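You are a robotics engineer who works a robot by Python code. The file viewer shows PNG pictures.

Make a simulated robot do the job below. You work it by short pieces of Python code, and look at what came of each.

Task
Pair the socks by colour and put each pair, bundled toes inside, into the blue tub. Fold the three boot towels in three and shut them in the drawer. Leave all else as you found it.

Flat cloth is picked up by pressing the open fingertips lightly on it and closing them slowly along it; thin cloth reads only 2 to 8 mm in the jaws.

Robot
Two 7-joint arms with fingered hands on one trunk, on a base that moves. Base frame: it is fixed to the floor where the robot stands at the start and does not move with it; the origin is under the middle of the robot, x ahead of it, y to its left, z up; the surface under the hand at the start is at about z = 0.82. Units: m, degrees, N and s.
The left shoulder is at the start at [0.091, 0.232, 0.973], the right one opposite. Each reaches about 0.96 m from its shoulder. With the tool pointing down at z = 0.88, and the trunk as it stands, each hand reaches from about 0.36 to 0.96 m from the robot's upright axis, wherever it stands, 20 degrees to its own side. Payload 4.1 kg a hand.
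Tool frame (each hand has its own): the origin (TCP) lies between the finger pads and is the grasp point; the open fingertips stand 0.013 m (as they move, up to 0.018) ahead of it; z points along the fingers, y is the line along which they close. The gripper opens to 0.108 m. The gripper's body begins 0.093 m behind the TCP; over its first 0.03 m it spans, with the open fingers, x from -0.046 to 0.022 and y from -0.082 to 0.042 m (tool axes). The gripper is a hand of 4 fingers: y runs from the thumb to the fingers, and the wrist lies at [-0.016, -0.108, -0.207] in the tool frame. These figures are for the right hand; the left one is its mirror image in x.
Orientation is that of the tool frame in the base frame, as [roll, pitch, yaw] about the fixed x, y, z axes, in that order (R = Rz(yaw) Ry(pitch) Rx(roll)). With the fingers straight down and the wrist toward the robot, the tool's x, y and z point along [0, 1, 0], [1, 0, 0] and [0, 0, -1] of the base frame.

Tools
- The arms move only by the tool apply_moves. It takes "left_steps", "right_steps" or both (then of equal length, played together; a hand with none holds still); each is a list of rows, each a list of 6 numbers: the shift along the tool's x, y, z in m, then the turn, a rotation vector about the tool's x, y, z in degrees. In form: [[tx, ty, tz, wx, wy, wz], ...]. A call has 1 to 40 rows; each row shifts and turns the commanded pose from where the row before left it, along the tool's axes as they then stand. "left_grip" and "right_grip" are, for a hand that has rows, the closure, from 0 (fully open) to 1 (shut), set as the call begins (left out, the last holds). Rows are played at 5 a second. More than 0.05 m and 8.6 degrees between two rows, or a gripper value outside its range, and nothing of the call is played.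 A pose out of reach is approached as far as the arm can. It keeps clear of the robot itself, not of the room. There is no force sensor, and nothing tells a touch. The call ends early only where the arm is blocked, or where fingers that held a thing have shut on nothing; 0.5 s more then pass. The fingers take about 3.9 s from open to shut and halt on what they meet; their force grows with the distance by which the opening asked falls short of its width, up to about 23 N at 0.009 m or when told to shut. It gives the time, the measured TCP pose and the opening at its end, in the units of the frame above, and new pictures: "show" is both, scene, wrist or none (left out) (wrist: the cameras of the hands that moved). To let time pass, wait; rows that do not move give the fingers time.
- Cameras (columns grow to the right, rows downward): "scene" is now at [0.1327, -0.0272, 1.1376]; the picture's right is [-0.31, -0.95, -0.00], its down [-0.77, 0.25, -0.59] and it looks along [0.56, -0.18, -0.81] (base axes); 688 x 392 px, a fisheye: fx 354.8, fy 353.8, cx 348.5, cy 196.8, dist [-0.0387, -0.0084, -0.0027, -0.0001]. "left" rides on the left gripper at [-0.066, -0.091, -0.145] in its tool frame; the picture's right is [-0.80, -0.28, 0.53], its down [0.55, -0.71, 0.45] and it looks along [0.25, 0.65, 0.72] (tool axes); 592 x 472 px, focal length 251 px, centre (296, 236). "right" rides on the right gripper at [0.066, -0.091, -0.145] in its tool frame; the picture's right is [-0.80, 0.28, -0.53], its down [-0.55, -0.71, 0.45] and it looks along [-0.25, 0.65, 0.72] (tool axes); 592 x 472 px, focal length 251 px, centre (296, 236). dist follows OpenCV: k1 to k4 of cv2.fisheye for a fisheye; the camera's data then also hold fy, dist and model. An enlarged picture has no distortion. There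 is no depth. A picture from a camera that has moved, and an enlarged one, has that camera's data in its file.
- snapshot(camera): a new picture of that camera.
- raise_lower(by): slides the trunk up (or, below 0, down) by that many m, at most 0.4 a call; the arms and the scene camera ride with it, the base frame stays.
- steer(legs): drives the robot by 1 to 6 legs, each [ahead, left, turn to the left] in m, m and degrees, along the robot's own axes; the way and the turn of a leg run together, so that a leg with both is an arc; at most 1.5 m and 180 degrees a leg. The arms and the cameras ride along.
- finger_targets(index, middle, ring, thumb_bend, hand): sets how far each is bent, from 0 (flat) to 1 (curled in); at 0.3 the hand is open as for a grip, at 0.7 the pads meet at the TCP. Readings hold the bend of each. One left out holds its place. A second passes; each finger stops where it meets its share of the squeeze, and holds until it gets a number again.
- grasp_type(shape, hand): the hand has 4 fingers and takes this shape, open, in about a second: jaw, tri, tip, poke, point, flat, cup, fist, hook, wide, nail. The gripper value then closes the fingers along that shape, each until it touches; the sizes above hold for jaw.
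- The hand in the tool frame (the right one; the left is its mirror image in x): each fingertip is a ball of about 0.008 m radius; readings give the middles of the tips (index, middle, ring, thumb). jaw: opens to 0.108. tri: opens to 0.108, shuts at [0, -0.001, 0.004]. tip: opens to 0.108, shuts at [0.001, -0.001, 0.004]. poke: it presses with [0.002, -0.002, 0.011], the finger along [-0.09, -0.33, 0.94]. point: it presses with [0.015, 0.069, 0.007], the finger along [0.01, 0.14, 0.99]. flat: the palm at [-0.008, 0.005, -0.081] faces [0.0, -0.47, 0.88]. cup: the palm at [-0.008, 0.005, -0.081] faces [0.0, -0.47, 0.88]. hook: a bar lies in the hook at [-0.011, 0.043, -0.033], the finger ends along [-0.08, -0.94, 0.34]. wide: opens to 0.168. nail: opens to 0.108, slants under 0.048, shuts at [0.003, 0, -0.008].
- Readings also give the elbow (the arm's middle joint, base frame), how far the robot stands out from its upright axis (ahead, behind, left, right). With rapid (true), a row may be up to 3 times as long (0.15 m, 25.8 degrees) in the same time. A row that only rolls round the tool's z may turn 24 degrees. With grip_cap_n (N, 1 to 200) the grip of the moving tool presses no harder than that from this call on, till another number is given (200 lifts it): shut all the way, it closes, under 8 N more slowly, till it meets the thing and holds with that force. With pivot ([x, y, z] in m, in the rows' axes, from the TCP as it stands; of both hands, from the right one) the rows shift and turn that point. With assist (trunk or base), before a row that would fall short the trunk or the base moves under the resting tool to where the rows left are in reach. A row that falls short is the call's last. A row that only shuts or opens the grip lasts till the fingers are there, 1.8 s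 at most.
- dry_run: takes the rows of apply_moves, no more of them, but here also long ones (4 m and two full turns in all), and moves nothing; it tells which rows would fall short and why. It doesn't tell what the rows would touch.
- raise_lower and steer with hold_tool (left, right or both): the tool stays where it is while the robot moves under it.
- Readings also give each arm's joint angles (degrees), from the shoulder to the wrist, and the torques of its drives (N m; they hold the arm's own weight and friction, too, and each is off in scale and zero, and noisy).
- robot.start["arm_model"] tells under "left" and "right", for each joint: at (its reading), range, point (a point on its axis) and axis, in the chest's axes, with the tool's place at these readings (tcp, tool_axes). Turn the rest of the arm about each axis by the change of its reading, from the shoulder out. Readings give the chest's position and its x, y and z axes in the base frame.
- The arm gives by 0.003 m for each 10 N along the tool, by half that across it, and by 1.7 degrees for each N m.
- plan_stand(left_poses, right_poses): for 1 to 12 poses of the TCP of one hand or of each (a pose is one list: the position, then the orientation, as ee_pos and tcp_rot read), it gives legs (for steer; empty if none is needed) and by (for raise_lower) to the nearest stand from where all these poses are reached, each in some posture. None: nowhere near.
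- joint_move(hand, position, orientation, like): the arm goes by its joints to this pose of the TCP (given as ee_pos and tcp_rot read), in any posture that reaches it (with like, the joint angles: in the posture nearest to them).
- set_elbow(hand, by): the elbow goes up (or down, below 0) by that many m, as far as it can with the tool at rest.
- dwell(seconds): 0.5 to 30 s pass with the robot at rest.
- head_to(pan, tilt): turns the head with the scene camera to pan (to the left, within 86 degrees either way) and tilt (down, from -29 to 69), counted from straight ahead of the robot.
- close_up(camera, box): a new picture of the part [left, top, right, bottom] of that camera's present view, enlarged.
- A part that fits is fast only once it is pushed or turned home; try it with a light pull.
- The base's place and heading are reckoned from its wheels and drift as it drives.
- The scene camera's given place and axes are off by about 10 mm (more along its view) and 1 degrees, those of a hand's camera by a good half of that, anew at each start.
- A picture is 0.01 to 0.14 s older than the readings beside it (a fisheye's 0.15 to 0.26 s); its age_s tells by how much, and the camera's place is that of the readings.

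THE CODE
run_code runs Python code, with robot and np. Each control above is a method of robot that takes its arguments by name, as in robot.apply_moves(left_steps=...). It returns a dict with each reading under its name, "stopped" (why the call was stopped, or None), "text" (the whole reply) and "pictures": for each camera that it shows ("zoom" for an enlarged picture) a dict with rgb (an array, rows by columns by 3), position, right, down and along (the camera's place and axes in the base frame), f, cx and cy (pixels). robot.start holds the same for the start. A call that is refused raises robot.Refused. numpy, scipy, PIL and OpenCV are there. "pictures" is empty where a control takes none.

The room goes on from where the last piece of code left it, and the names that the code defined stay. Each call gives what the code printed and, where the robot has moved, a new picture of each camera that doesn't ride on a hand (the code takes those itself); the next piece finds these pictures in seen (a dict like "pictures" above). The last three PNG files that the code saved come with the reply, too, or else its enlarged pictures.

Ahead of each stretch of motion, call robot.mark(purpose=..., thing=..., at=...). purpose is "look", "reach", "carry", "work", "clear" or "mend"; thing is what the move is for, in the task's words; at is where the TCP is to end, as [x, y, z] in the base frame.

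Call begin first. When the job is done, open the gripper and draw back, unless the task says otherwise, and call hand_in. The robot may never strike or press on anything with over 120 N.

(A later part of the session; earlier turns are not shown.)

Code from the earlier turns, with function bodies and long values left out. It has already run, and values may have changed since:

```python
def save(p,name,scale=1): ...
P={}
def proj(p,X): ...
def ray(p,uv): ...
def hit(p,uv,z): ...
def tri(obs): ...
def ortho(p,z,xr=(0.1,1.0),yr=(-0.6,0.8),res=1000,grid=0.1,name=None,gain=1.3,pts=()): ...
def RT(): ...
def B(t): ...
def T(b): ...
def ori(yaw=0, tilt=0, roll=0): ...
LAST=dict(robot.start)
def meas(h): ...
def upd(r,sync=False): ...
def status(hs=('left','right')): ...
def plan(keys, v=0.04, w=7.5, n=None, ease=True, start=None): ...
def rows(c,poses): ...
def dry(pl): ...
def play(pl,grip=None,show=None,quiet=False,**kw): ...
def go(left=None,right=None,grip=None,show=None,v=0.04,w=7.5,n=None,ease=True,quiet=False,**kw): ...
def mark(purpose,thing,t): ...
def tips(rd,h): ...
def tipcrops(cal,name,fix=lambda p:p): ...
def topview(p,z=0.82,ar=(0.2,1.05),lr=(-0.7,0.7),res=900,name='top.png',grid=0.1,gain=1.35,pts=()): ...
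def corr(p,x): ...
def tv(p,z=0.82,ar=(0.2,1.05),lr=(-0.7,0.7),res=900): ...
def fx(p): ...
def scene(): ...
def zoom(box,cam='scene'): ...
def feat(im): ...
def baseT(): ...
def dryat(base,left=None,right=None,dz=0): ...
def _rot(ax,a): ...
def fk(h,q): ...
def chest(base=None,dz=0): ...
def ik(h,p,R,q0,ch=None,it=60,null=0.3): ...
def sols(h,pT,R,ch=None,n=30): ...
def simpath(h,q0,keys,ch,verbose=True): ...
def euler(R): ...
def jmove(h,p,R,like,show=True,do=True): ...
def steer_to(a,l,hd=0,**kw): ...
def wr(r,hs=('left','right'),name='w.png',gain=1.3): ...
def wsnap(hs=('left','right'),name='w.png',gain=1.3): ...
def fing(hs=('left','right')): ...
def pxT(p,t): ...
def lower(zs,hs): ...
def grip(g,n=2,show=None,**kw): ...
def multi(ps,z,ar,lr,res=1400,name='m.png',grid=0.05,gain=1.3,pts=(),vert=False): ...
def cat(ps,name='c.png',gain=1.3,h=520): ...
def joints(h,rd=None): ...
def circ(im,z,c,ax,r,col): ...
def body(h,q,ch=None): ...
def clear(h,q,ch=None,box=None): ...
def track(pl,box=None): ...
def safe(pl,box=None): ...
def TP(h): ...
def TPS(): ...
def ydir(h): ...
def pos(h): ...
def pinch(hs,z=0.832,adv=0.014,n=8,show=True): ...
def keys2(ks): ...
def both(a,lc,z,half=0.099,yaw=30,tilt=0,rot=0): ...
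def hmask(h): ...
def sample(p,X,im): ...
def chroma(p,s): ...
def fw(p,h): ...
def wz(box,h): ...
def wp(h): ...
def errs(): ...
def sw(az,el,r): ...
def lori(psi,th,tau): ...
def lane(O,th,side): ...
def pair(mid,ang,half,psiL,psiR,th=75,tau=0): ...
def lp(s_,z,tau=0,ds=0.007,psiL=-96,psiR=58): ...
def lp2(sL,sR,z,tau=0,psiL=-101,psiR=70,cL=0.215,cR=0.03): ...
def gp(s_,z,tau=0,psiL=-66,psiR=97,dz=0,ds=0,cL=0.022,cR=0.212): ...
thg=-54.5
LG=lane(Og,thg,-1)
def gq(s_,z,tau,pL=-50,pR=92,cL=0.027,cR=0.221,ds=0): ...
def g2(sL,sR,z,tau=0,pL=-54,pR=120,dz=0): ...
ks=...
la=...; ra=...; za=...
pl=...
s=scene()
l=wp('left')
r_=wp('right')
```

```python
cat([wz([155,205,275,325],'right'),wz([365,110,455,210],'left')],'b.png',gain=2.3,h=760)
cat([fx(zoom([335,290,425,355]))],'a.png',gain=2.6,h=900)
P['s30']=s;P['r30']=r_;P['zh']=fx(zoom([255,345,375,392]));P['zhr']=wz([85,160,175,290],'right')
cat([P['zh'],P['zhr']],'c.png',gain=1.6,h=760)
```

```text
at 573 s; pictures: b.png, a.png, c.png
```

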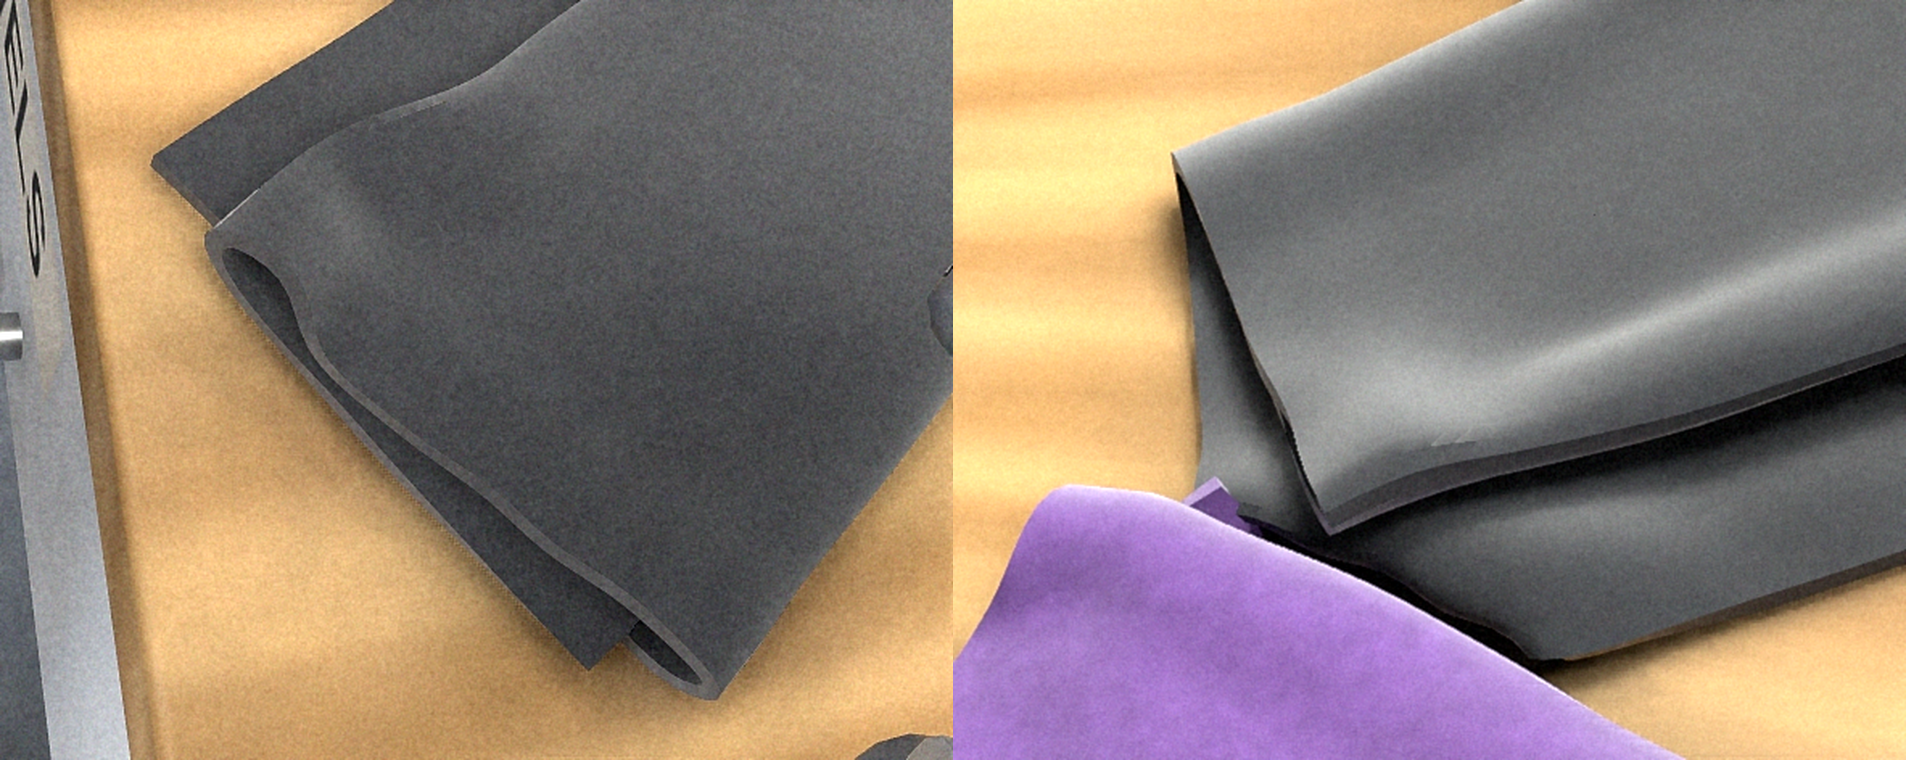

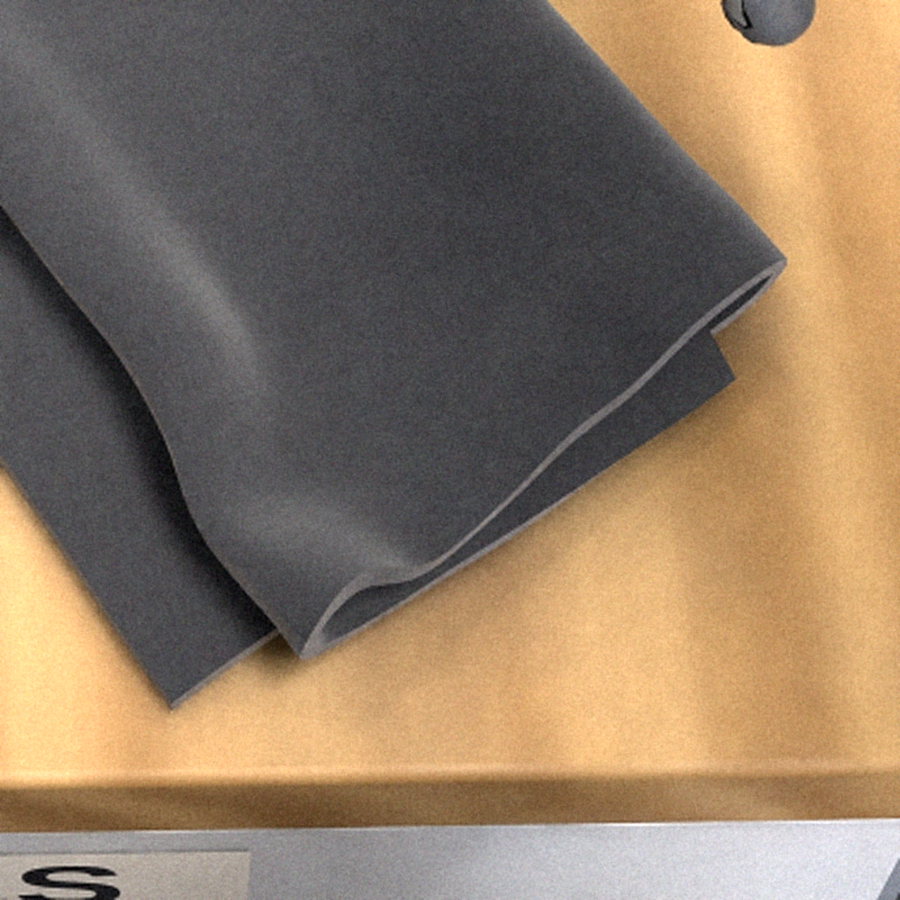

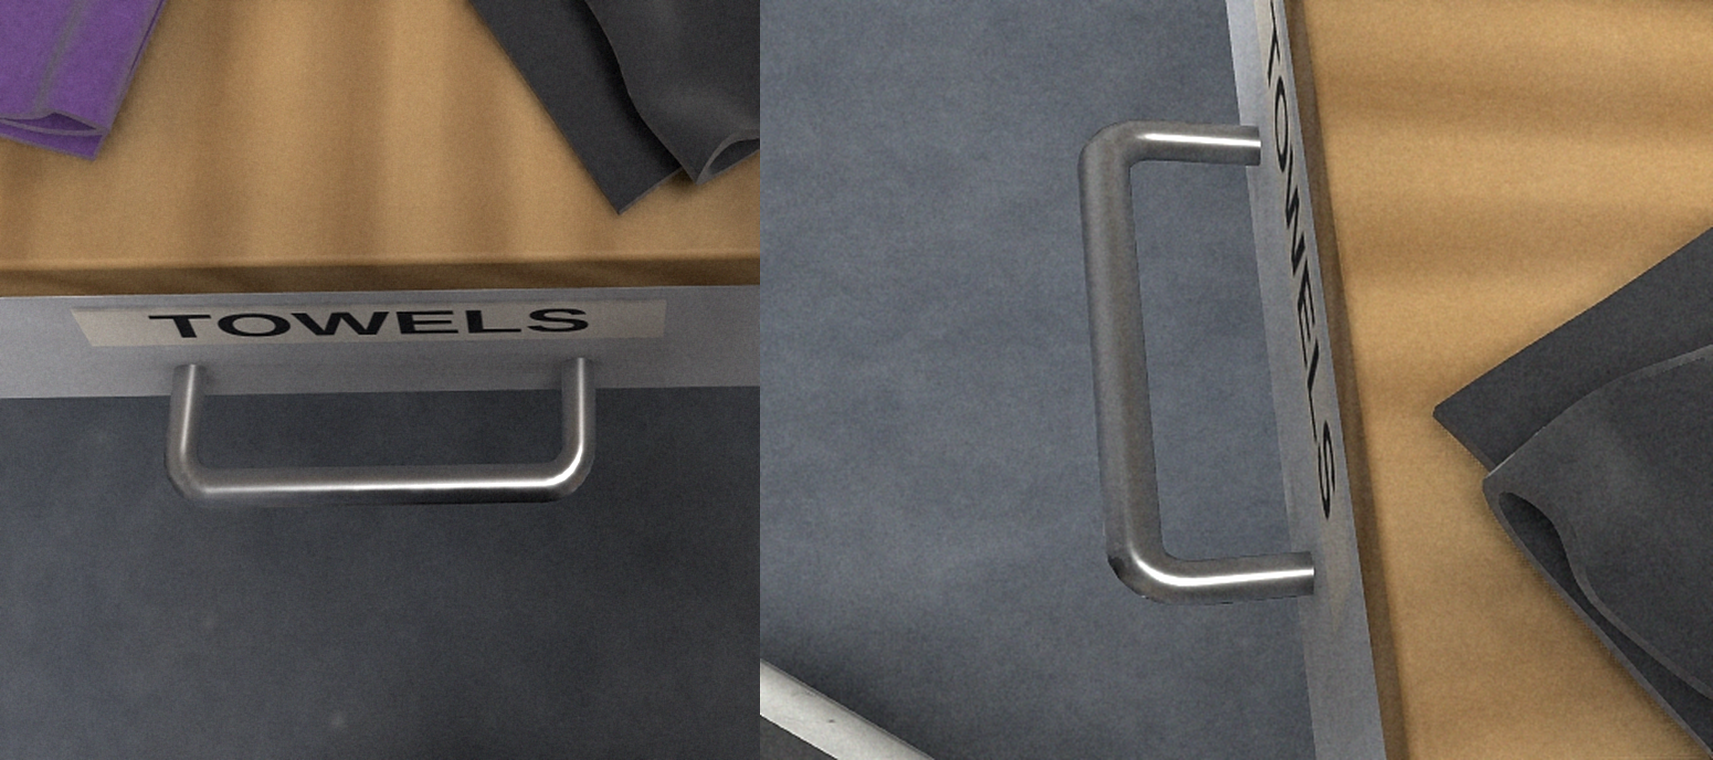

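```python
ka=688/760;kb=472/760
def t2(a,b): 
    X,e=tri([(P['zh'],(a[0]*ka,a[1]*ka)),(P['zhr'],((b[0]-760)*kb,b[1]*kb))]);return T(X),e
print('left post',t2((190,370),(1260,146)));print('right post',t2((579,362),(1312,573)))
print('left corner',t2((184,486),(1104,143)));print('right corner',t2((578,482),(1134,580)))
a0=0.258
def onplane(p,uv,a):
    d=T(ray(p,uv));o=T(p['position']);return o+d*(a-o[0])/d[0]
for uv in((380,290),(380,392)): print(onplane(P['zh'],(uv[0]*ka,uv[1]*ka),0.256))
zz=fx(zoom([200,200,430,365]))
for uv in((90,862),(945,848),(17,795),(980,778)): print(onplane(zz,(uv[0]*.688,uv[1]*.688),0.256))
print(LAST['stands out'],LAST['trunk travel left (down, up)'],baseT())
```

```text
left post (array([ 0.2647, -0.2088,  0.7018]), [array([-0.2, -0.1]), array([-0.2, -0. ])])
right post (array([ 0.2673, -0.35  ,  0.7012]), [array([-0.1,  0.4]), array([ 0.3, -0.2])])
left corner (array([ 0.227 , -0.2125,  0.703 ]), [array([0.1, 1.4]), array([ 1.1, -0.4])])
right corner (array([ 0.228 , -0.3499,  0.7055]), [array([0. , 0.5]), array([ 0.4, -0.3])])
[ 0.256  -0.288   0.8194]
[ 0.256  -0.2789  0.7073]
[ 0.256  -0.056   0.6944]
[ 0.256  -0.5033  0.7198]
[ 0.256  -0.0562  0.8049]
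[ 0.256  -0.5022  0.8291]
[0.6, 0.29, 0.67, 0.59] [-0.783, 0.157] (array([-0.0972, -0.3662,  0.    ]), np.float64(0.9000000000000021))
at 573 s; pictures: 917_zoom.png
```

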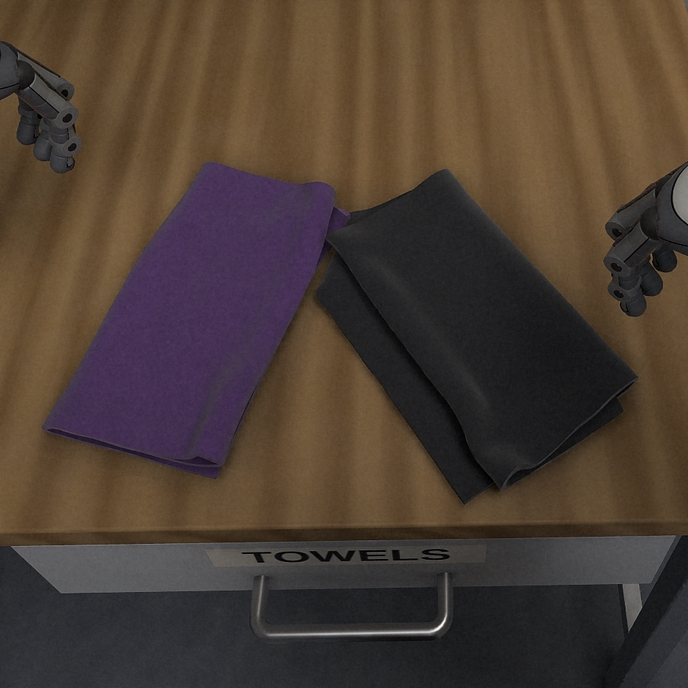

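```python
ch=chest((-0.50,-0.27),-0.17)
kr=[((0.17,-0.29,0.755),ori(0,45)),((0.2305,-0.29,0.6945),ori(0,45)),((0.05,-0.29,0.6945),ori(0,45)),((-0.13,-0.29,0.6945),ori(0,45)),((-0.15,-0.29,0.76),ori(0,40)),((0.1,-0.40,0.92),ori(20,4)),((0.335,-0.43,0.833),ori(35,4)),((0.0,-0.38,0.70),ori(15,-15))]
o=simpath('right',[20,30,-60,90,10,-40,50],kr,ch)
kl=[((0.1,-0.05,0.92),ori(-15,4)),((0.32,-0.13,0.833),ori(-14,4)),((0.0,-0.18,0.70),ori(-15,-15))]
o=simpath('left',[40,30,-60,90,10,-60,70],kl,ch)
```

```text
right worst 0.0 margin 2
     [ 21.  13. -49.  93. -53. -57.  78.] 0.0 [-0.26 -0.56  0.76]
     [ 26.  12. -48.  73. -59. -48.  94.] 0.0 [-0.23 -0.54  0.78]
     [  6.  15. -56.  99. -67. -59.  86.] 0.0 [-0.36 -0.58  0.73]
     [-13.  19. -66. 111. -85. -65.  88.] 0.0 [-0.5  -0.6   0.74]
     [-17.  15. -68. 125. -79. -67.  69.] 0.0 [-0.53 -0.57  0.74]
     [  37.   16.  -15.  127.   23. -113.   23.] 0.0 [-0.16 -0.57  0.83]
     [ 56.  28. -29.  70.  52. -67.  -3.] 0.0 [-0.08 -0.61  0.95]
     [ 29.  36. -52. 125.  28. -94.  55.] 0.0 [-0.22 -0.69  0.84]
left worst 0.0 margin 17
     [ 60.  71. -62. 132.  48. -67.  66.] 0.0 [-0.19  0.29  1.1 ]
     [ 69.  39. -69.  80.  49. -54.  49.] 0.0 [-0.07  0.12  1.04]
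     [ 52.  44. -80. 124.  36. -79.  78.] 0.0 [-0.13  0.18  0.95]
at 573 s; pictures: none, as the robot has not moved
```

```python
mark('reach','drawer: its handle',(0.16,-0.29,0.765))
steer_to(-0.50,-0.27,0.7)
r=upd(robot.raise_lower(by=-0.17),True);status()
like=[21,13,-49,93,-53,-57,78]
pts=jmove('right',(0.15,-0.29,0.775),ori(0,45),like,do=False);print(pts.round(3))
```

```text
base (array([-0.492 , -0.2627,  0.    ]), np.float64(0.8000000000000007)) None
t 578.6 stopped None
  left T [0.0357 0.0381 0.8108] err mm [0. 0. 0.] deg 0.0 w 0.0469 elbowT [-0.27  0.33  1.16] q [66.9, 88.7, -95.5, 132.2, 42.3, -29.1, 48.7]
  right T [-0.0653 -0.4009  0.8108] err mm [0. 0. 0.] deg 0.0 w 0.0476 elbowT [-0.14 -0.77  1.21] q [94.4, 70.2, -133.6, 144.5, 0.4, -35.4, 91.4]
right [ 18.  14. -49. 100. -52. -60.  74.] 0.0 box [-0.07 -0.4   0.77] [ 0.15 -0.17  0.84]
[[-0.068 -0.4    0.813]
 [-0.04  -0.346  0.799]
 [-0.018 -0.285  0.796]
 [ 0.003 -0.228  0.804]
 [ 0.028 -0.185  0.82 ]
 [ 0.06  -0.167  0.836]
 [ 0.098 -0.179  0.84 ]
 [ 0.133 -0.222  0.822]
 [ 0.15  -0.29   0.775]]
at 579 s; pictures: scene
```

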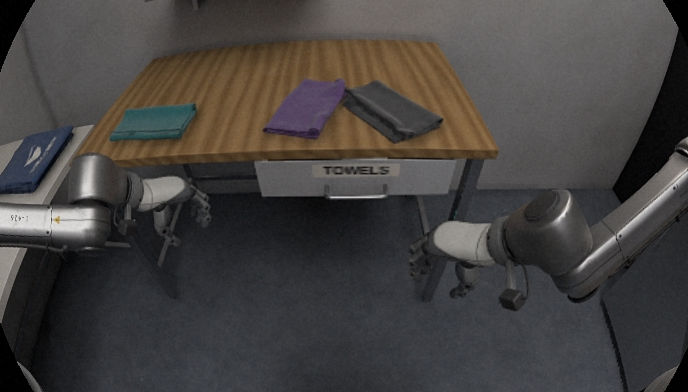

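```python
jmove('right',(0.15,-0.29,0.775),ori(0,45),like)
s=scene();r_=wp('right');zh=fx(zoom([305,160,405,215]))
cat([zh,r_],'a.png',gain=1.5,h=760)
H=[(0.266,-0.209,0.702),(0.266,-0.35,0.702),(0.222,-0.215,0.703),(0.222,-0.345,0.703)]
for p in H: print(proj(zh,B(p))[0]*760/688,proj(r_,B(p))[0]*760/472+[760,0])
```

```text
right [ 18.  14. -49. 100. -52. -60.  74.] 0.0 box [-0.07 -0.4   0.77] [ 0.15 -0.17  0.84]
t 580.7 stopped None
  right T [ 0.1502 -0.2899  0.7748] err mm [ 0.2  0.1 -0.2] deg 0.5 w 0.0479 elbowT [-0.14 -0.63  0.86] q [41.8, 30.3, -79.5, 103.8, -36.9, -82.4, 98.6]
[174.8315 375.3341] [1054.2124  427.0872]
[617.4765 375.2092] [1216.1424  519.723 ]
[188.6854 474.1653] [1044.9042  452.8902]
[612.2719 474.0235] [1219.0083  548.8339]
at 581 s; pictures: scene, a.png
```

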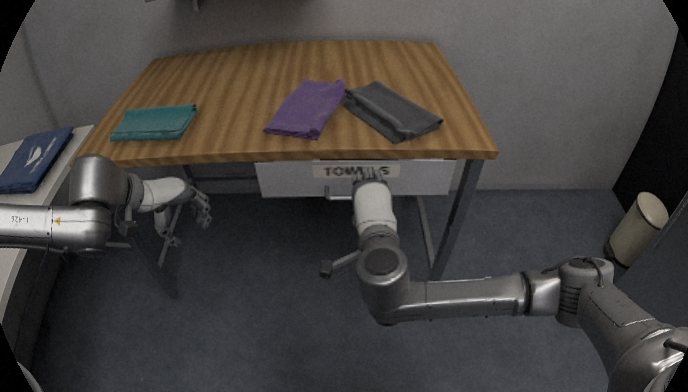

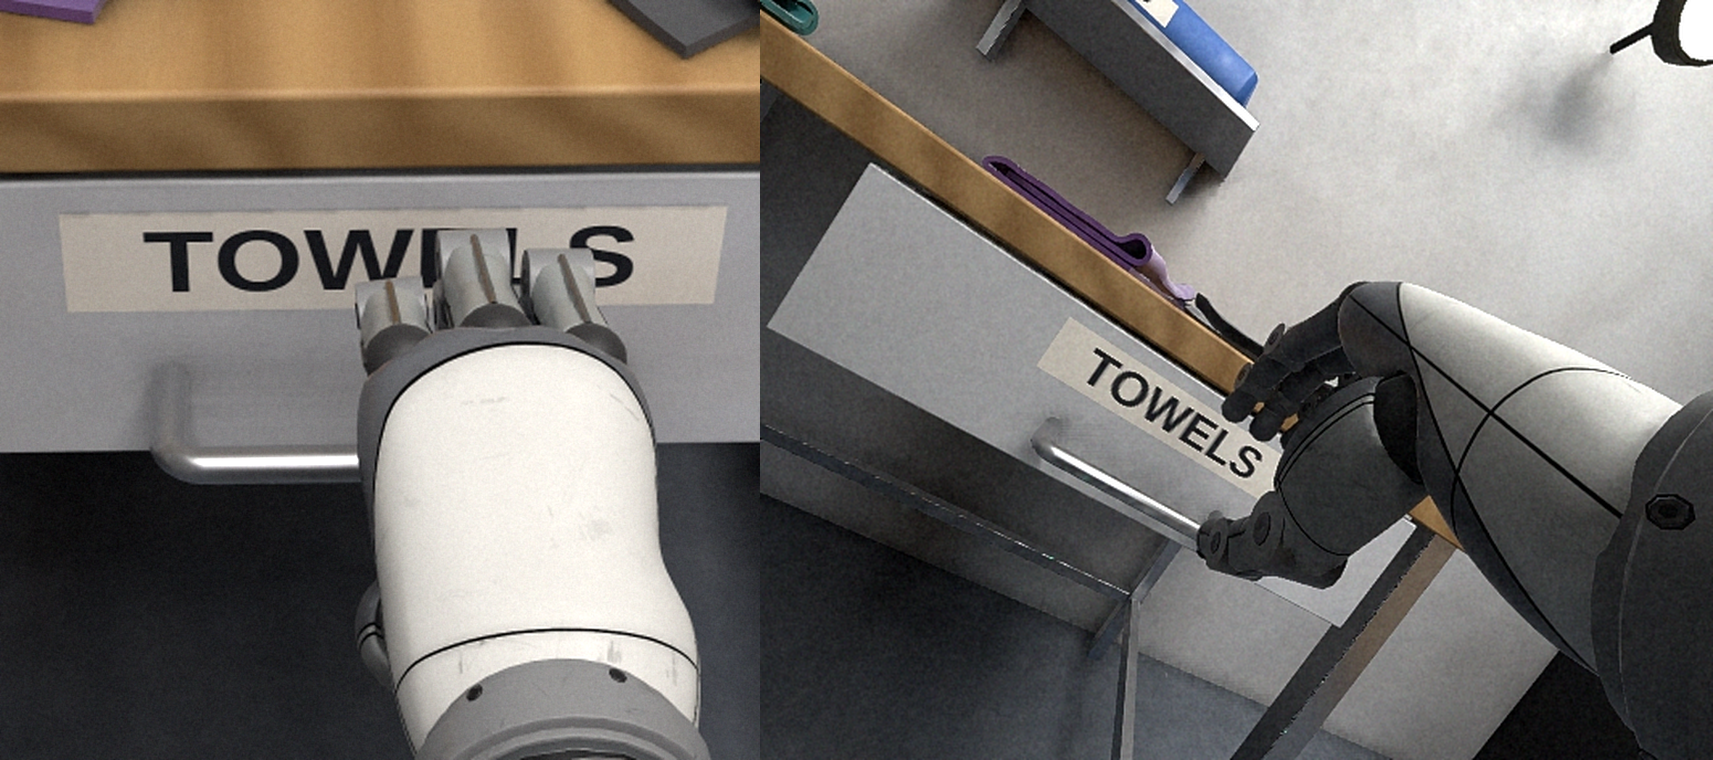

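```python
mark('reach','drawer: grasp its handle',(0.231,-0.273,0.696))
pl=plan({'right':[((0.195,-0.275,0.732),ori(0.7,45)),((0.231,-0.273,0.696),ori(0.7,45))]},v=0.02)
if safe(pl):
    play(pl,grip={'right':0.67})
    za=wz([230,200,450,400],'right')
    grip({'right':1},n=2);fing(['right'])
cat([za,wz([230,200,450,400],'right')],'a.png',gain=1.7,h=700)
```

```text
track right {'shelf': 0.544, 'wall': 0.666} err 0.0 end q [ 44.  23. -80.  77. -40. -67. 111.]
dry: ['every row is in reach'] rows 7
t 582.4 stopped None
  right T [ 0.2307 -0.2729  0.6958] err mm [-0.3  0.1 -0.2] deg 0.3 w 0.0347 elbowT [-0.13 -0.58  0.85] q [44.0, 23.0, -80.6, 77.3, -39.9, -67.8, 111.3]
t 584.5 stopped None
  right T [ 0.2323 -0.2739  0.6938] err mm [ 1.3 -0.9 -2.2] deg 0.4 w 0.0 elbowT [-0.13 -0.58  0.85] q [44.0, 23.0, -80.6, 77.1, -39.9, -67.6, 111.4]
  right w 0.0 bend [0.71, 0.71, 0.69, 0.72] tipz [0.6947 0.6942 0.701  0.6901] tool [[0.0095, 0.0057, 0.0043], [-0.0097, 0.0033, 0.0027], [-0.0272, 0.0103, 0.0002], [0.0015, -0.0035, 0.0018]]
at 585 s; pictures: scene, a.png
```

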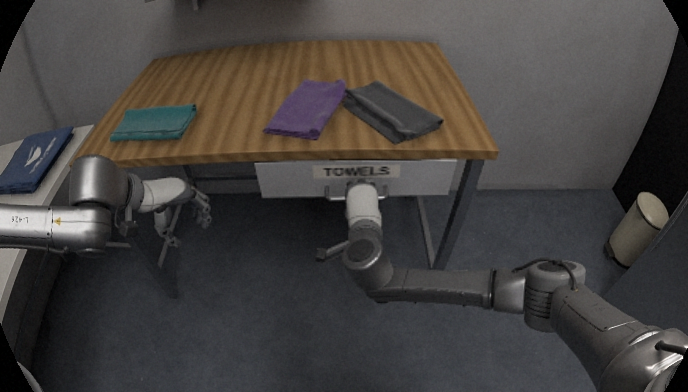

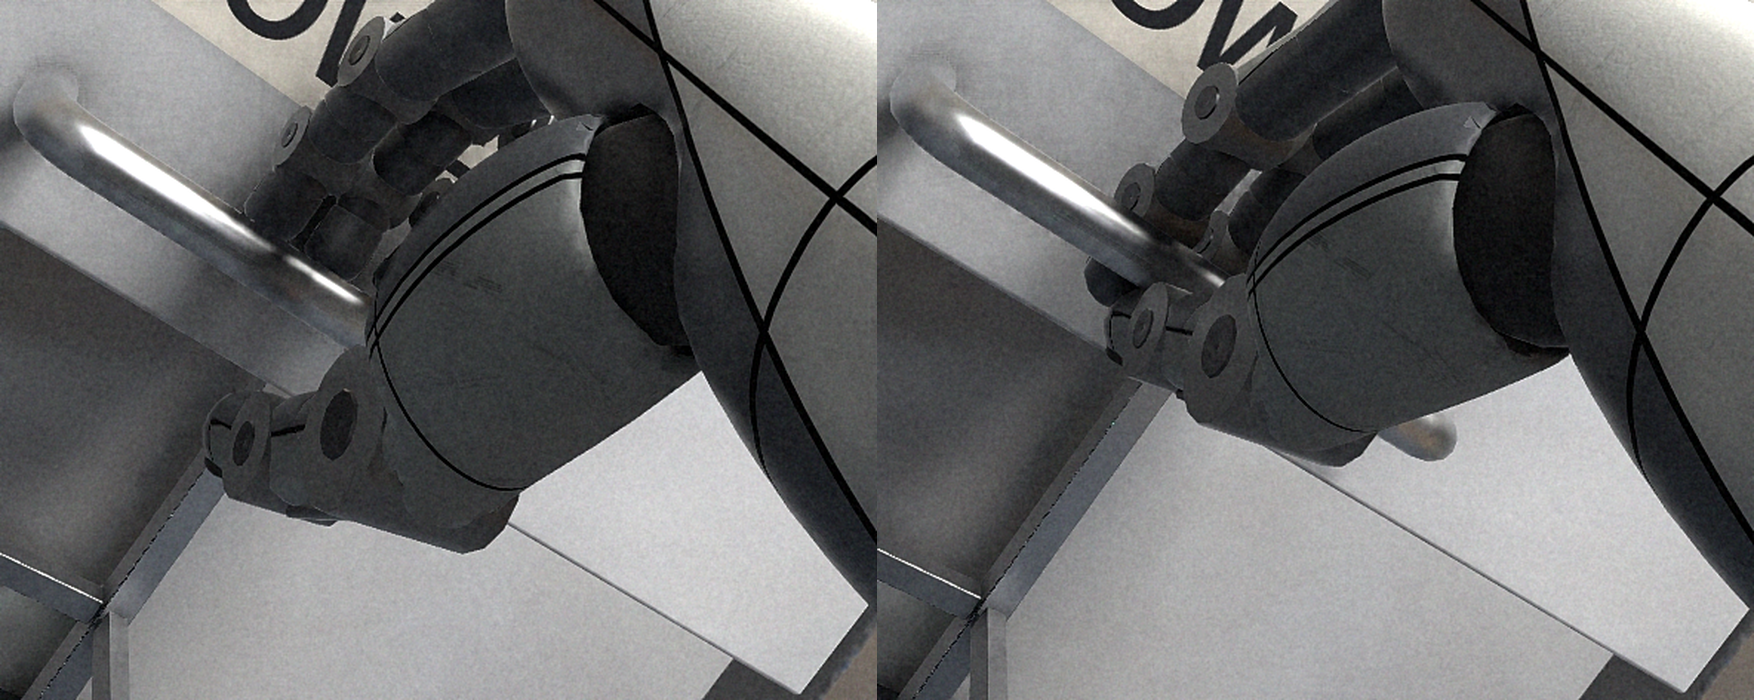

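```python
ud=np.array([-np.cos(np.radians(0.7)),-np.sin(np.radians(0.7)),0])
H0=pos('right').copy()
mark('work','drawer: pull it open',H0+ud*0.3)
pl=plan({'right':[(H0+ud*0.21,None)],'left':[((0.12,0.0,0.93),ori(-20,4))]},v=0.026)
if safe(pl): play(pl)
fing(['right']);print(LAST['right_joint torques'])
s=scene();cat([fx(zoom([220,120,490,330]))],'a.png',gain=1.6,h=900)
```

```text
track right {'shelf': 0.555, 'wall': 0.679} err 0.0 end q [ 27.  26. -86. 104. -54. -87. 101.]
track left {'shelf': 0.499, 'wall': 0.74} err 0.0 end q [ 80.  82. -87. 129.  53. -46.  62.]
dry: ['every row is in reach'] rows 10
t 587.9 stopped None
  right T [ 0.0219 -0.2771  0.6936] err mm [ 0.9 -1.6 -2.4] deg 0.3 w 0.0 elbowT [-0.22 -0.63  0.8 ] q [29.1, 26.3, -88.5, 104.1, -52.9, -89.8, 102.1]
  left T [0.1199 0.001  0.9287] err mm [-0.1  1.  -1.3] deg 0.3 w 0.0469 elbowT [-0.22  0.3   1.19] q [79.7, 83.2, -87.5, 129.6, 52.1, -45.5, 62.5]
  right w 0.0 bend [0.71, 0.72, 0.7, 0.71] tipz [0.6951 0.6918 0.701  0.6898] tool [[0.0033, 0.0059, 0.0038], [-0.0106, 0.0002, 0.0028], [-0.0281, 0.0095, -0.0009], [0.0015, -0.0035, 0.0018]]
[14.02, -2.28, 5.2, 10.24, -3.22, 0.36, 0.24]
at 588 s; pictures: scene, a.png
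```

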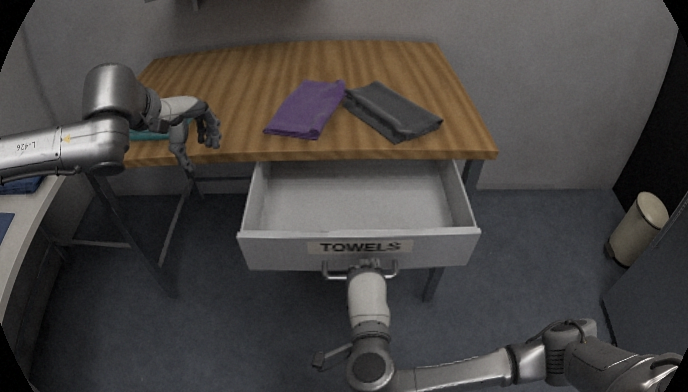

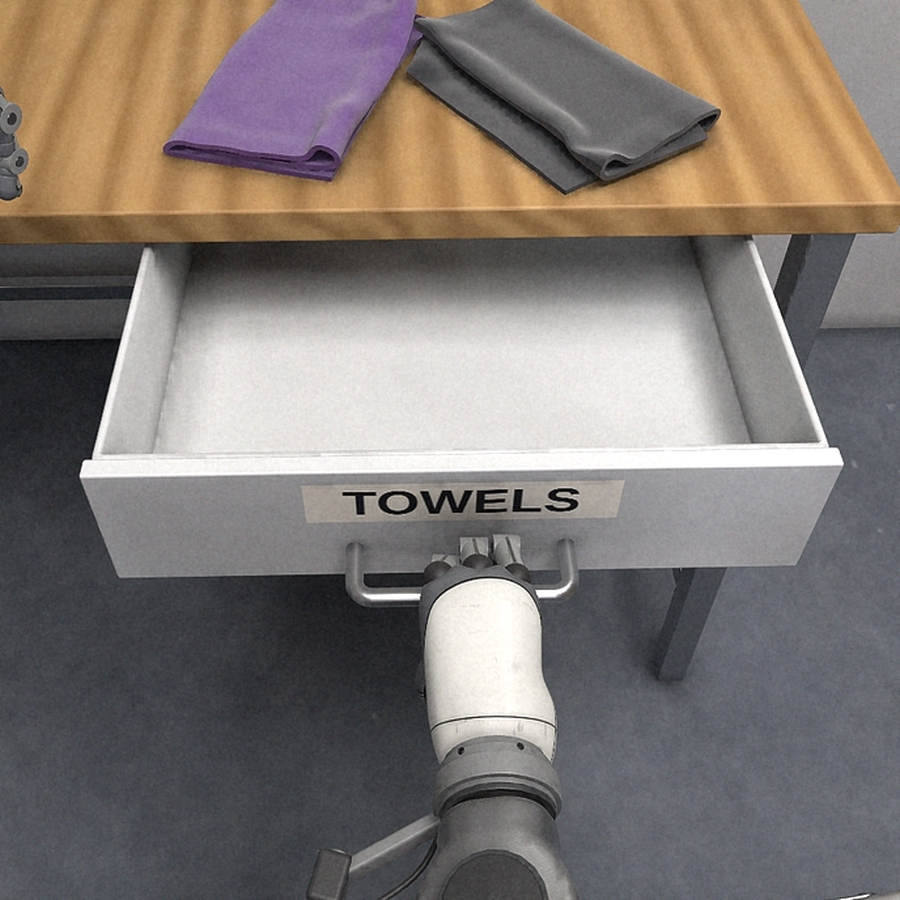

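```python
for D in(0.25,0.28,0.31,0.335):
    r=go(right=[(H0+ud*D,None)],n=2,ease=False,quiet=True)
    eR=errs()[1];print(D,r['stopped'],eR.round(1),LAST['right_bend'],LAST['right_joint torques'],LAST['right_joint angles'])
    if r['stopped'] or eR[0]>3: break
s=scene();P['s40']=s;zz=fx(zoom([200,120,510,392]));P['z40']=zz;cat([zz],'a.png',gain=1.6,h=1000)
```

```text
0.25 None [ 0.9 -1.9 -2.1] [0.71, 0.72, 0.7, 0.71] [12.41, -2.98, 5.14, 10.12, -3.27, 0.25, 0.18] [26.9, 26.1, -91.7, 107.1, -56.1, -93.9, 101.1]
0.28 None [ 0.8 -1.8 -2.1] [0.71, 0.72, 0.7, 0.71] [10.73, -3.12, 3.95, 10.41, -3.25, 0.33, 0.22] [24.2, 25.7, -93.1, 108.9, -59.3, -95.9, 99.6]
0.31 None [ 0.7 -2.1 -2.2] [0.71, 0.72, 0.7, 0.71] [9.16, -2.84, 3.29, 10.32, -3.08, 0.3, 0.21] [21.2, 25.3, -94.5, 110.3, -62.8, -97.5, 98.1]
0.335 None [ 0.4 -2.3 -2. ] [0.71, 0.72, 0.7, 0.71] [8.61, -3.54, 3.27, 10.53, -3.55, 0.58, 0.28] [17.9, 24.9, -95.0, 111.1, -66.3, -97.9, 96.6]
at 591 s; pictures: scene, a.png
```

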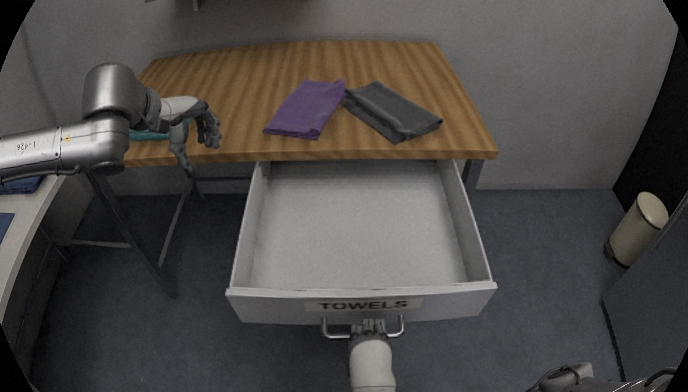

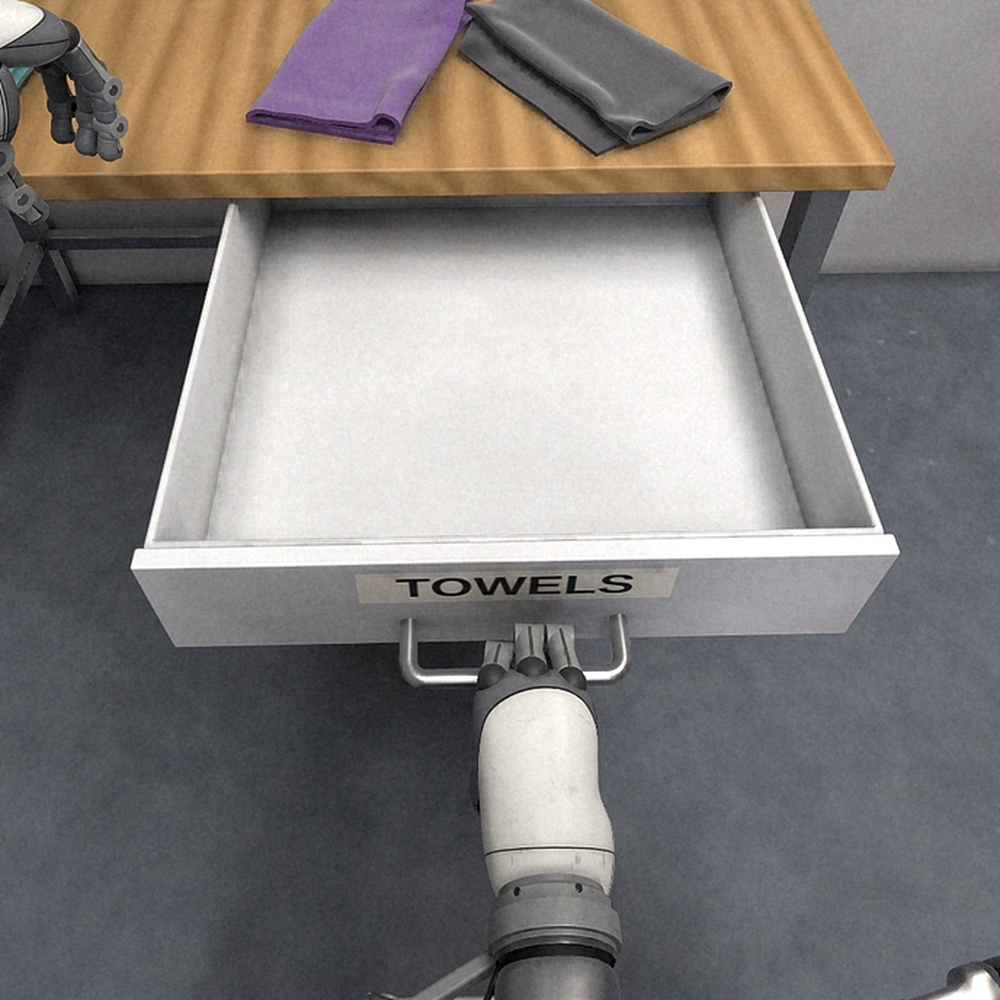

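```python
kz=0.688
def U(u,v): return (u*kz,v*kz)
for nm,uv in(('front top L',(133,568)),('front top R',(899,553)),('front bot L',(176,646)),('front bot R',(845,632))): print(nm,onplane(zz,U(*uv),-0.069))
for z in(0.77,0.78,0.785):
    print(z,[T(hit(zz,U(*uv),z)).round(3) for uv in((153,541),(875,527),(236,204),(757,196),(146,548))])
for z in(0.675,0.685,0.695):
    print(z,[T(hit(zz,U(*uv),z)).round(3) for uv in((207,535),(808,527),(270,210),(708,206))])
multi([P['s40']],0.685,(-0.12,0.5),(-0.6,0.05),res=1400,name='m.png',gain=1.4)
```

```text
front top L [-0.069  -0.0468  0.7723]
front top R [-0.069  -0.5151  0.7907]
front bot L [-0.069  -0.0457  0.6543]
front bot R [-0.069  -0.5157  0.6769]
0.77 [array([-0.049, -0.054,  0.77 ]), array([-0.04 , -0.516,  0.77 ]), array([ 0.276, -0.049,  0.77 ]), array([ 0.286, -0.509,  0.77 ]), array([-0.054, -0.051,  0.77 ])]
0.78 [array([-0.055, -0.058,  0.78 ]), array([-0.046, -0.511,  0.78 ]), array([ 0.264, -0.053,  0.78 ]), array([ 0.274, -0.505,  0.78 ]), array([-0.06 , -0.055,  0.78 ])]
0.785 [array([-0.058, -0.06 ,  0.785]), array([-0.048, -0.509,  0.785]), array([ 0.258, -0.055,  0.785]), array([ 0.268, -0.502,  0.785]), array([-0.062, -0.057,  0.785])]
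0.675 [array([ 0.007, -0.057,  0.675]), array([ 0.013, -0.511,  0.675]), array([ 0.375, -0.048,  0.675]), array([ 0.381, -0.5  ,  0.675])]
0.685 [array([ 0.001, -0.06 ,  0.685]), array([ 0.007, -0.507,  0.685]), array([ 0.364, -0.052,  0.685]), array([ 0.37 , -0.496,  0.685])]
0.695 [array([-0.004, -0.063,  0.695]), array([ 0.002, -0.503,  0.695]), array([ 0.353, -0.055,  0.695]), array([ 0.358, -0.493,  0.695])]
at 591 s; pictures: m.png
```

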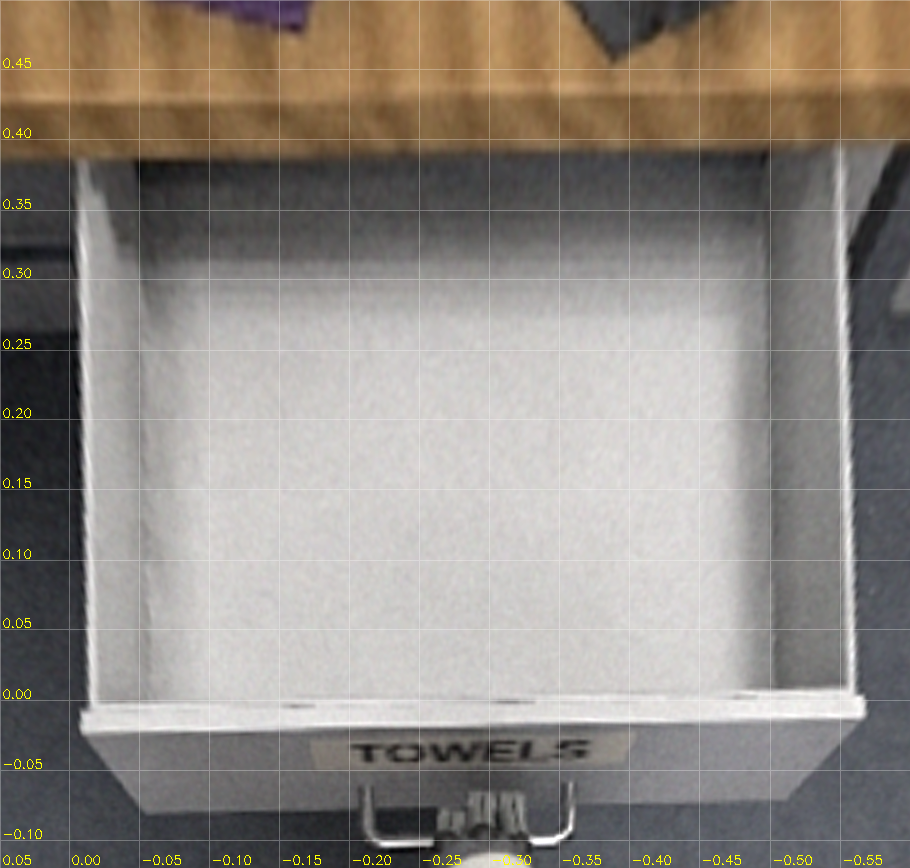

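```python
mark('clear','drawer handle',pos('right')+[-0.025,0,0.03])
grip({'right':0.62},n=2)
mark('reach','purple and grey towel: their near ends',(0.325,-0.43,0.89))
p0=pos('right')
pl=plan({'right':[(p0+[-0.024,0,0.03],None),((-0.135,-0.30,0.80),ori(5,42)),((-0.04,-0.37,0.885),ori(18,30)),((0.17,-0.43,0.90),ori(30,16)),((0.322,-0.432,0.89),ori(36,9))],
         'left':[((0.125,-0.003,0.93),None),((0.15,-0.02,0.928),None),((0.19,-0.05,0.92),ori(-18,6)),((0.26,-0.10,0.905),ori(-16,8)),((0.32,-0.13,0.89),ori(-14,9))]},v=0.04)
if safe(pl): play(pl,grip={'left':0.52,'right':0.52})
s=scene();l=wp('left'); r_=wp('right')
cat([l,r_],'b.png',gain=1.7,h=640)
multi([l,r_],0.828,(0.22,0.6),(-0.55,-0.02),res=1750,name='m.png',gain=1.9)
```

```text
t 593.7 stopped None
  right T [-0.1053 -0.277   0.6962] err mm [-1.3  0.1  0.2] deg 0.3 w 0.0428 elbowT [-0.29 -0.63  0.76] q [17.8, 24.5, -94.9, 111.1, -66.5, -98.1, 96.3]
track right {'shelf': 0.386, 'wall': 0.542} err 0.146 end q [ 68.  50. -62.  84.  71. -45.  15.]
track left {'shelf': 0.324, 'wall': 0.544} err 0.0 end q [ 80.  47. -85.  88.  49. -46.  64.]
dry: ["right hand would fall short: row 4, 5, 6, 7, 8, 9, 10, 11, 12, 13, 14, 15, 16, 17, 18 (row 4: the arm would meet the robot's body; short by 0.022 m and 2.0 degrees; another posture of the arm reaches the last pose; with assist the robot looks for a place from which the rows are in reach)"] rows 18
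at 594 s; pictures: scene, b.png, m.png
```

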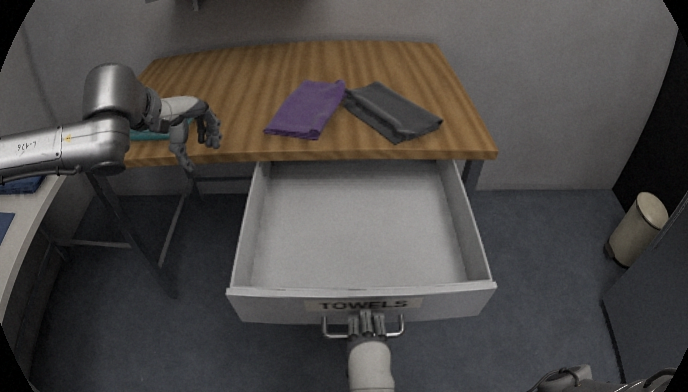

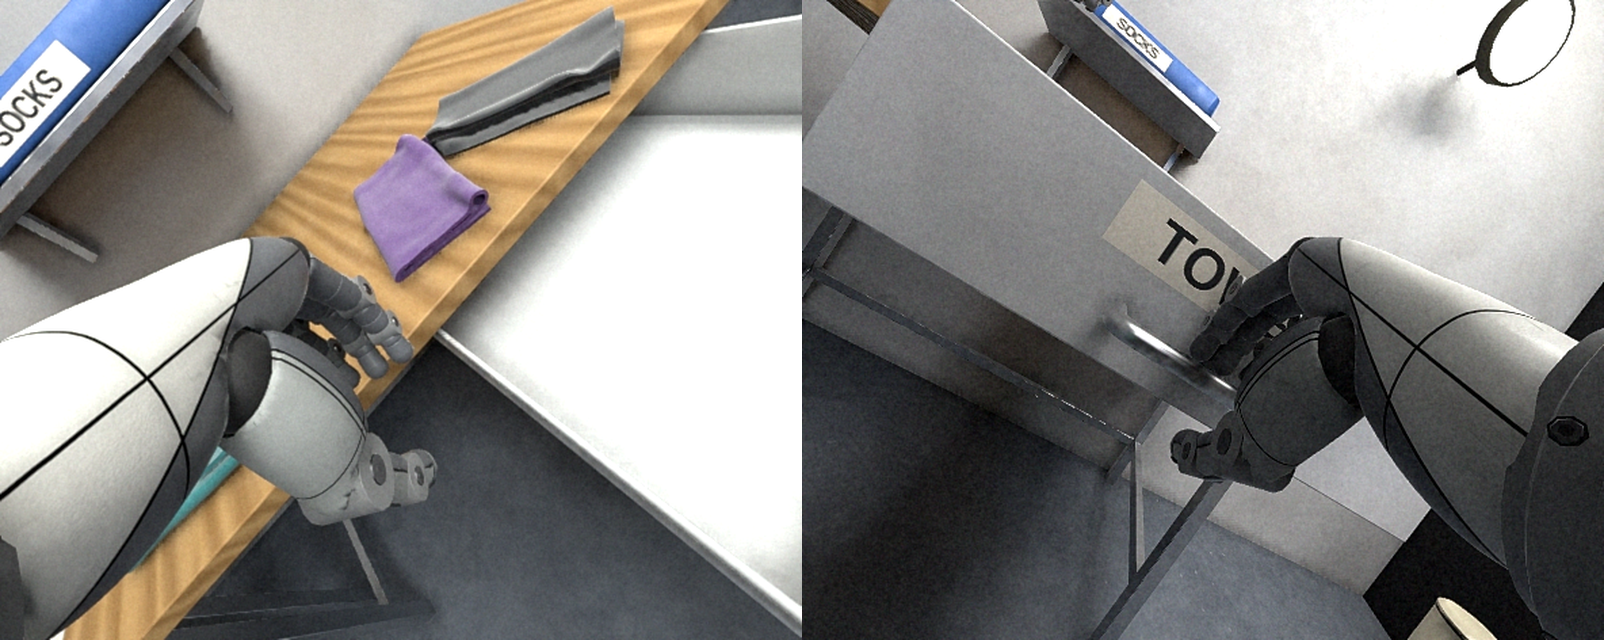

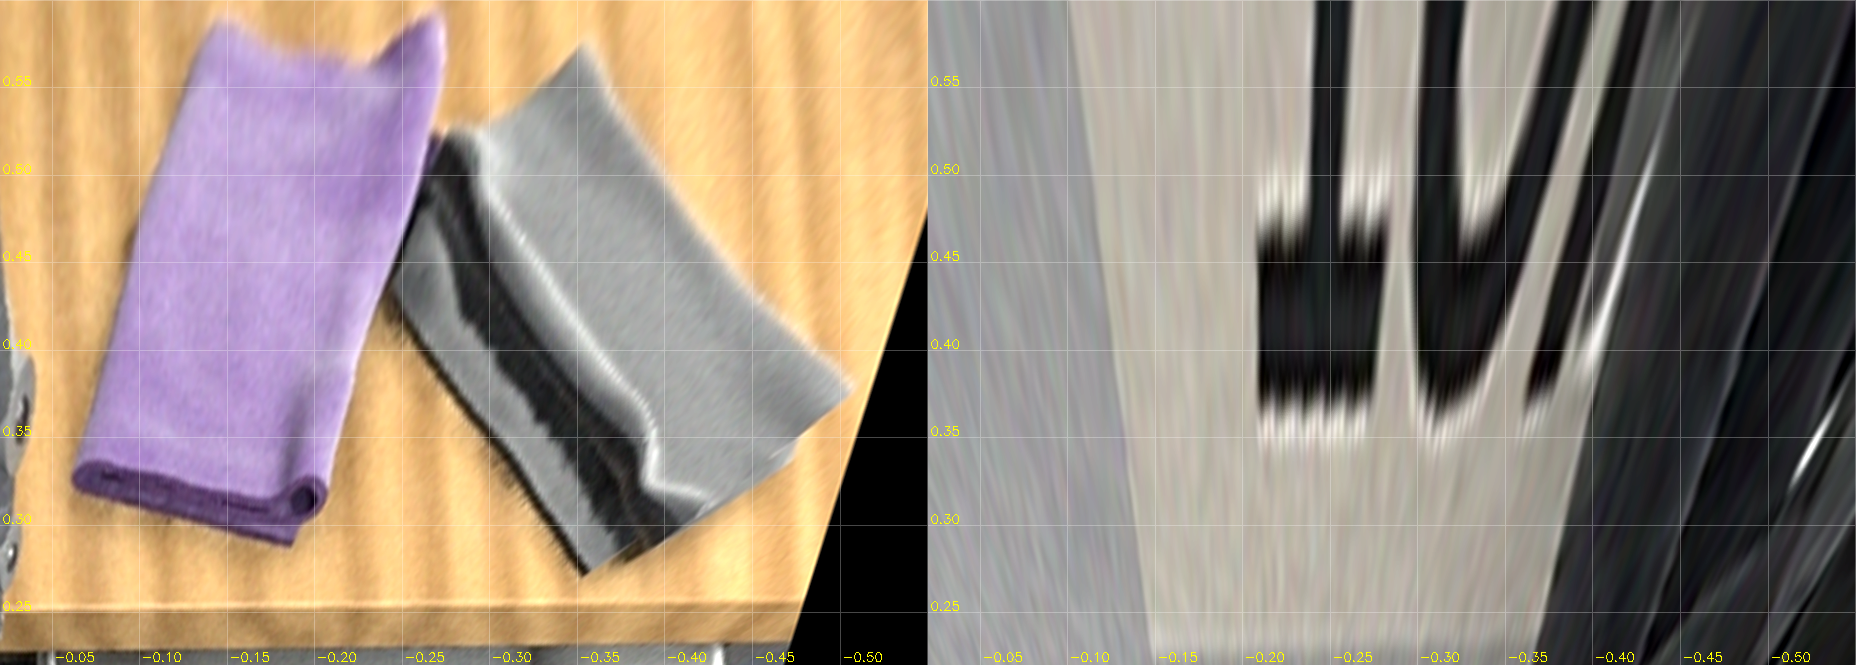

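```python
pl=plan({'right':[(p0+[-0.022,-0.005,0.024],None)]},v=0.02)
mark('clear','drawer handle',p0+[-0.022,0,0.16])
if safe(pl):
    play(pl,quiet=True)
    r=upd(robot.raise_lower(by=0.14),True);status()
    mark('reach','purple and grey towel: their near ends',(0.325,-0.43,0.89))
    pl=plan({'right':[((-0.02,-0.33,0.885),ori(12,38)),((0.16,-0.41,0.90),ori(28,20)),((0.322,-0.432,0.89),ori(36,9))],
         'left':[((0.17,-0.035,1.02),ori(-19,5)),((0.25,-0.085,0.95),ori(-16,7)),((0.32,-0.13,0.89),ori(-14,9))]},v=0.04)
    if safe(pl): play(pl,grip={'left':0.52,'right':0.52})
s=scene();l=wp('left'); r_=wp('right')
cat([l,r_],'b.png',gain=1.7,h=640)
multi([l,r_],0.828,(0.22,0.6),(-0.55,-0.02),res=1750,name='m.png',gain=1.9)
```

```text
track right {'shelf': 0.831, 'wall': 1.007} err 0.0 end q [ 15.  25. -94. 116. -69. -98.  92.]
dry: ['every row is in reach'] rows 3
t 597.0 stopped None
  left T [0.12   0.0017 1.0678] err mm [0. 0. 0.] deg 0.0 w 0.0469 elbowT [-0.22  0.3   1.33] q [80.3, 83.1, -88.4, 129.3, 52.0, -45.2, 62.7]
  right T [-0.1259 -0.2824  0.8591] err mm [0. 0. 0.] deg 0.0 w 0.0428 elbowT [-0.32 -0.63  0.9 ] q [13.6, 24.8, -93.2, 116.0, -70.5, -97.3, 90.8]
track right {'shelf': 0.386, 'wall': 0.542} err 0.0 end q [  83.   45. -118.   74.   46.   -1.   64.]
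track left {'shelf': 0.324, 'wall': 0.544} err 0.0 end q [ 69.  40. -87.  78.  34. -38.  70.]
dry: ['every row is in reach'] rows 14
t 600.8 stopped None
  right T [ 0.3223 -0.4304  0.8913] err mm [0.3 1.6 1.3] deg 0.2 w 0.0507 elbowT [-0.05 -0.66  1.26] q [83.2, 45.8, -117.8, 74.9, 41.1, -1.6, 68.4]
  left T [ 0.3192 -0.1306  0.8906] err mm [-0.8 -0.6  0.6] deg 0.5 w 0.0513 elbowT [-0.07  0.14  1.17] q [68.8, 41.0, -87.2, 80.5, 33.9, -38.6, 70.5]
at 601 s; pictures: scene, b.png, m.png
```

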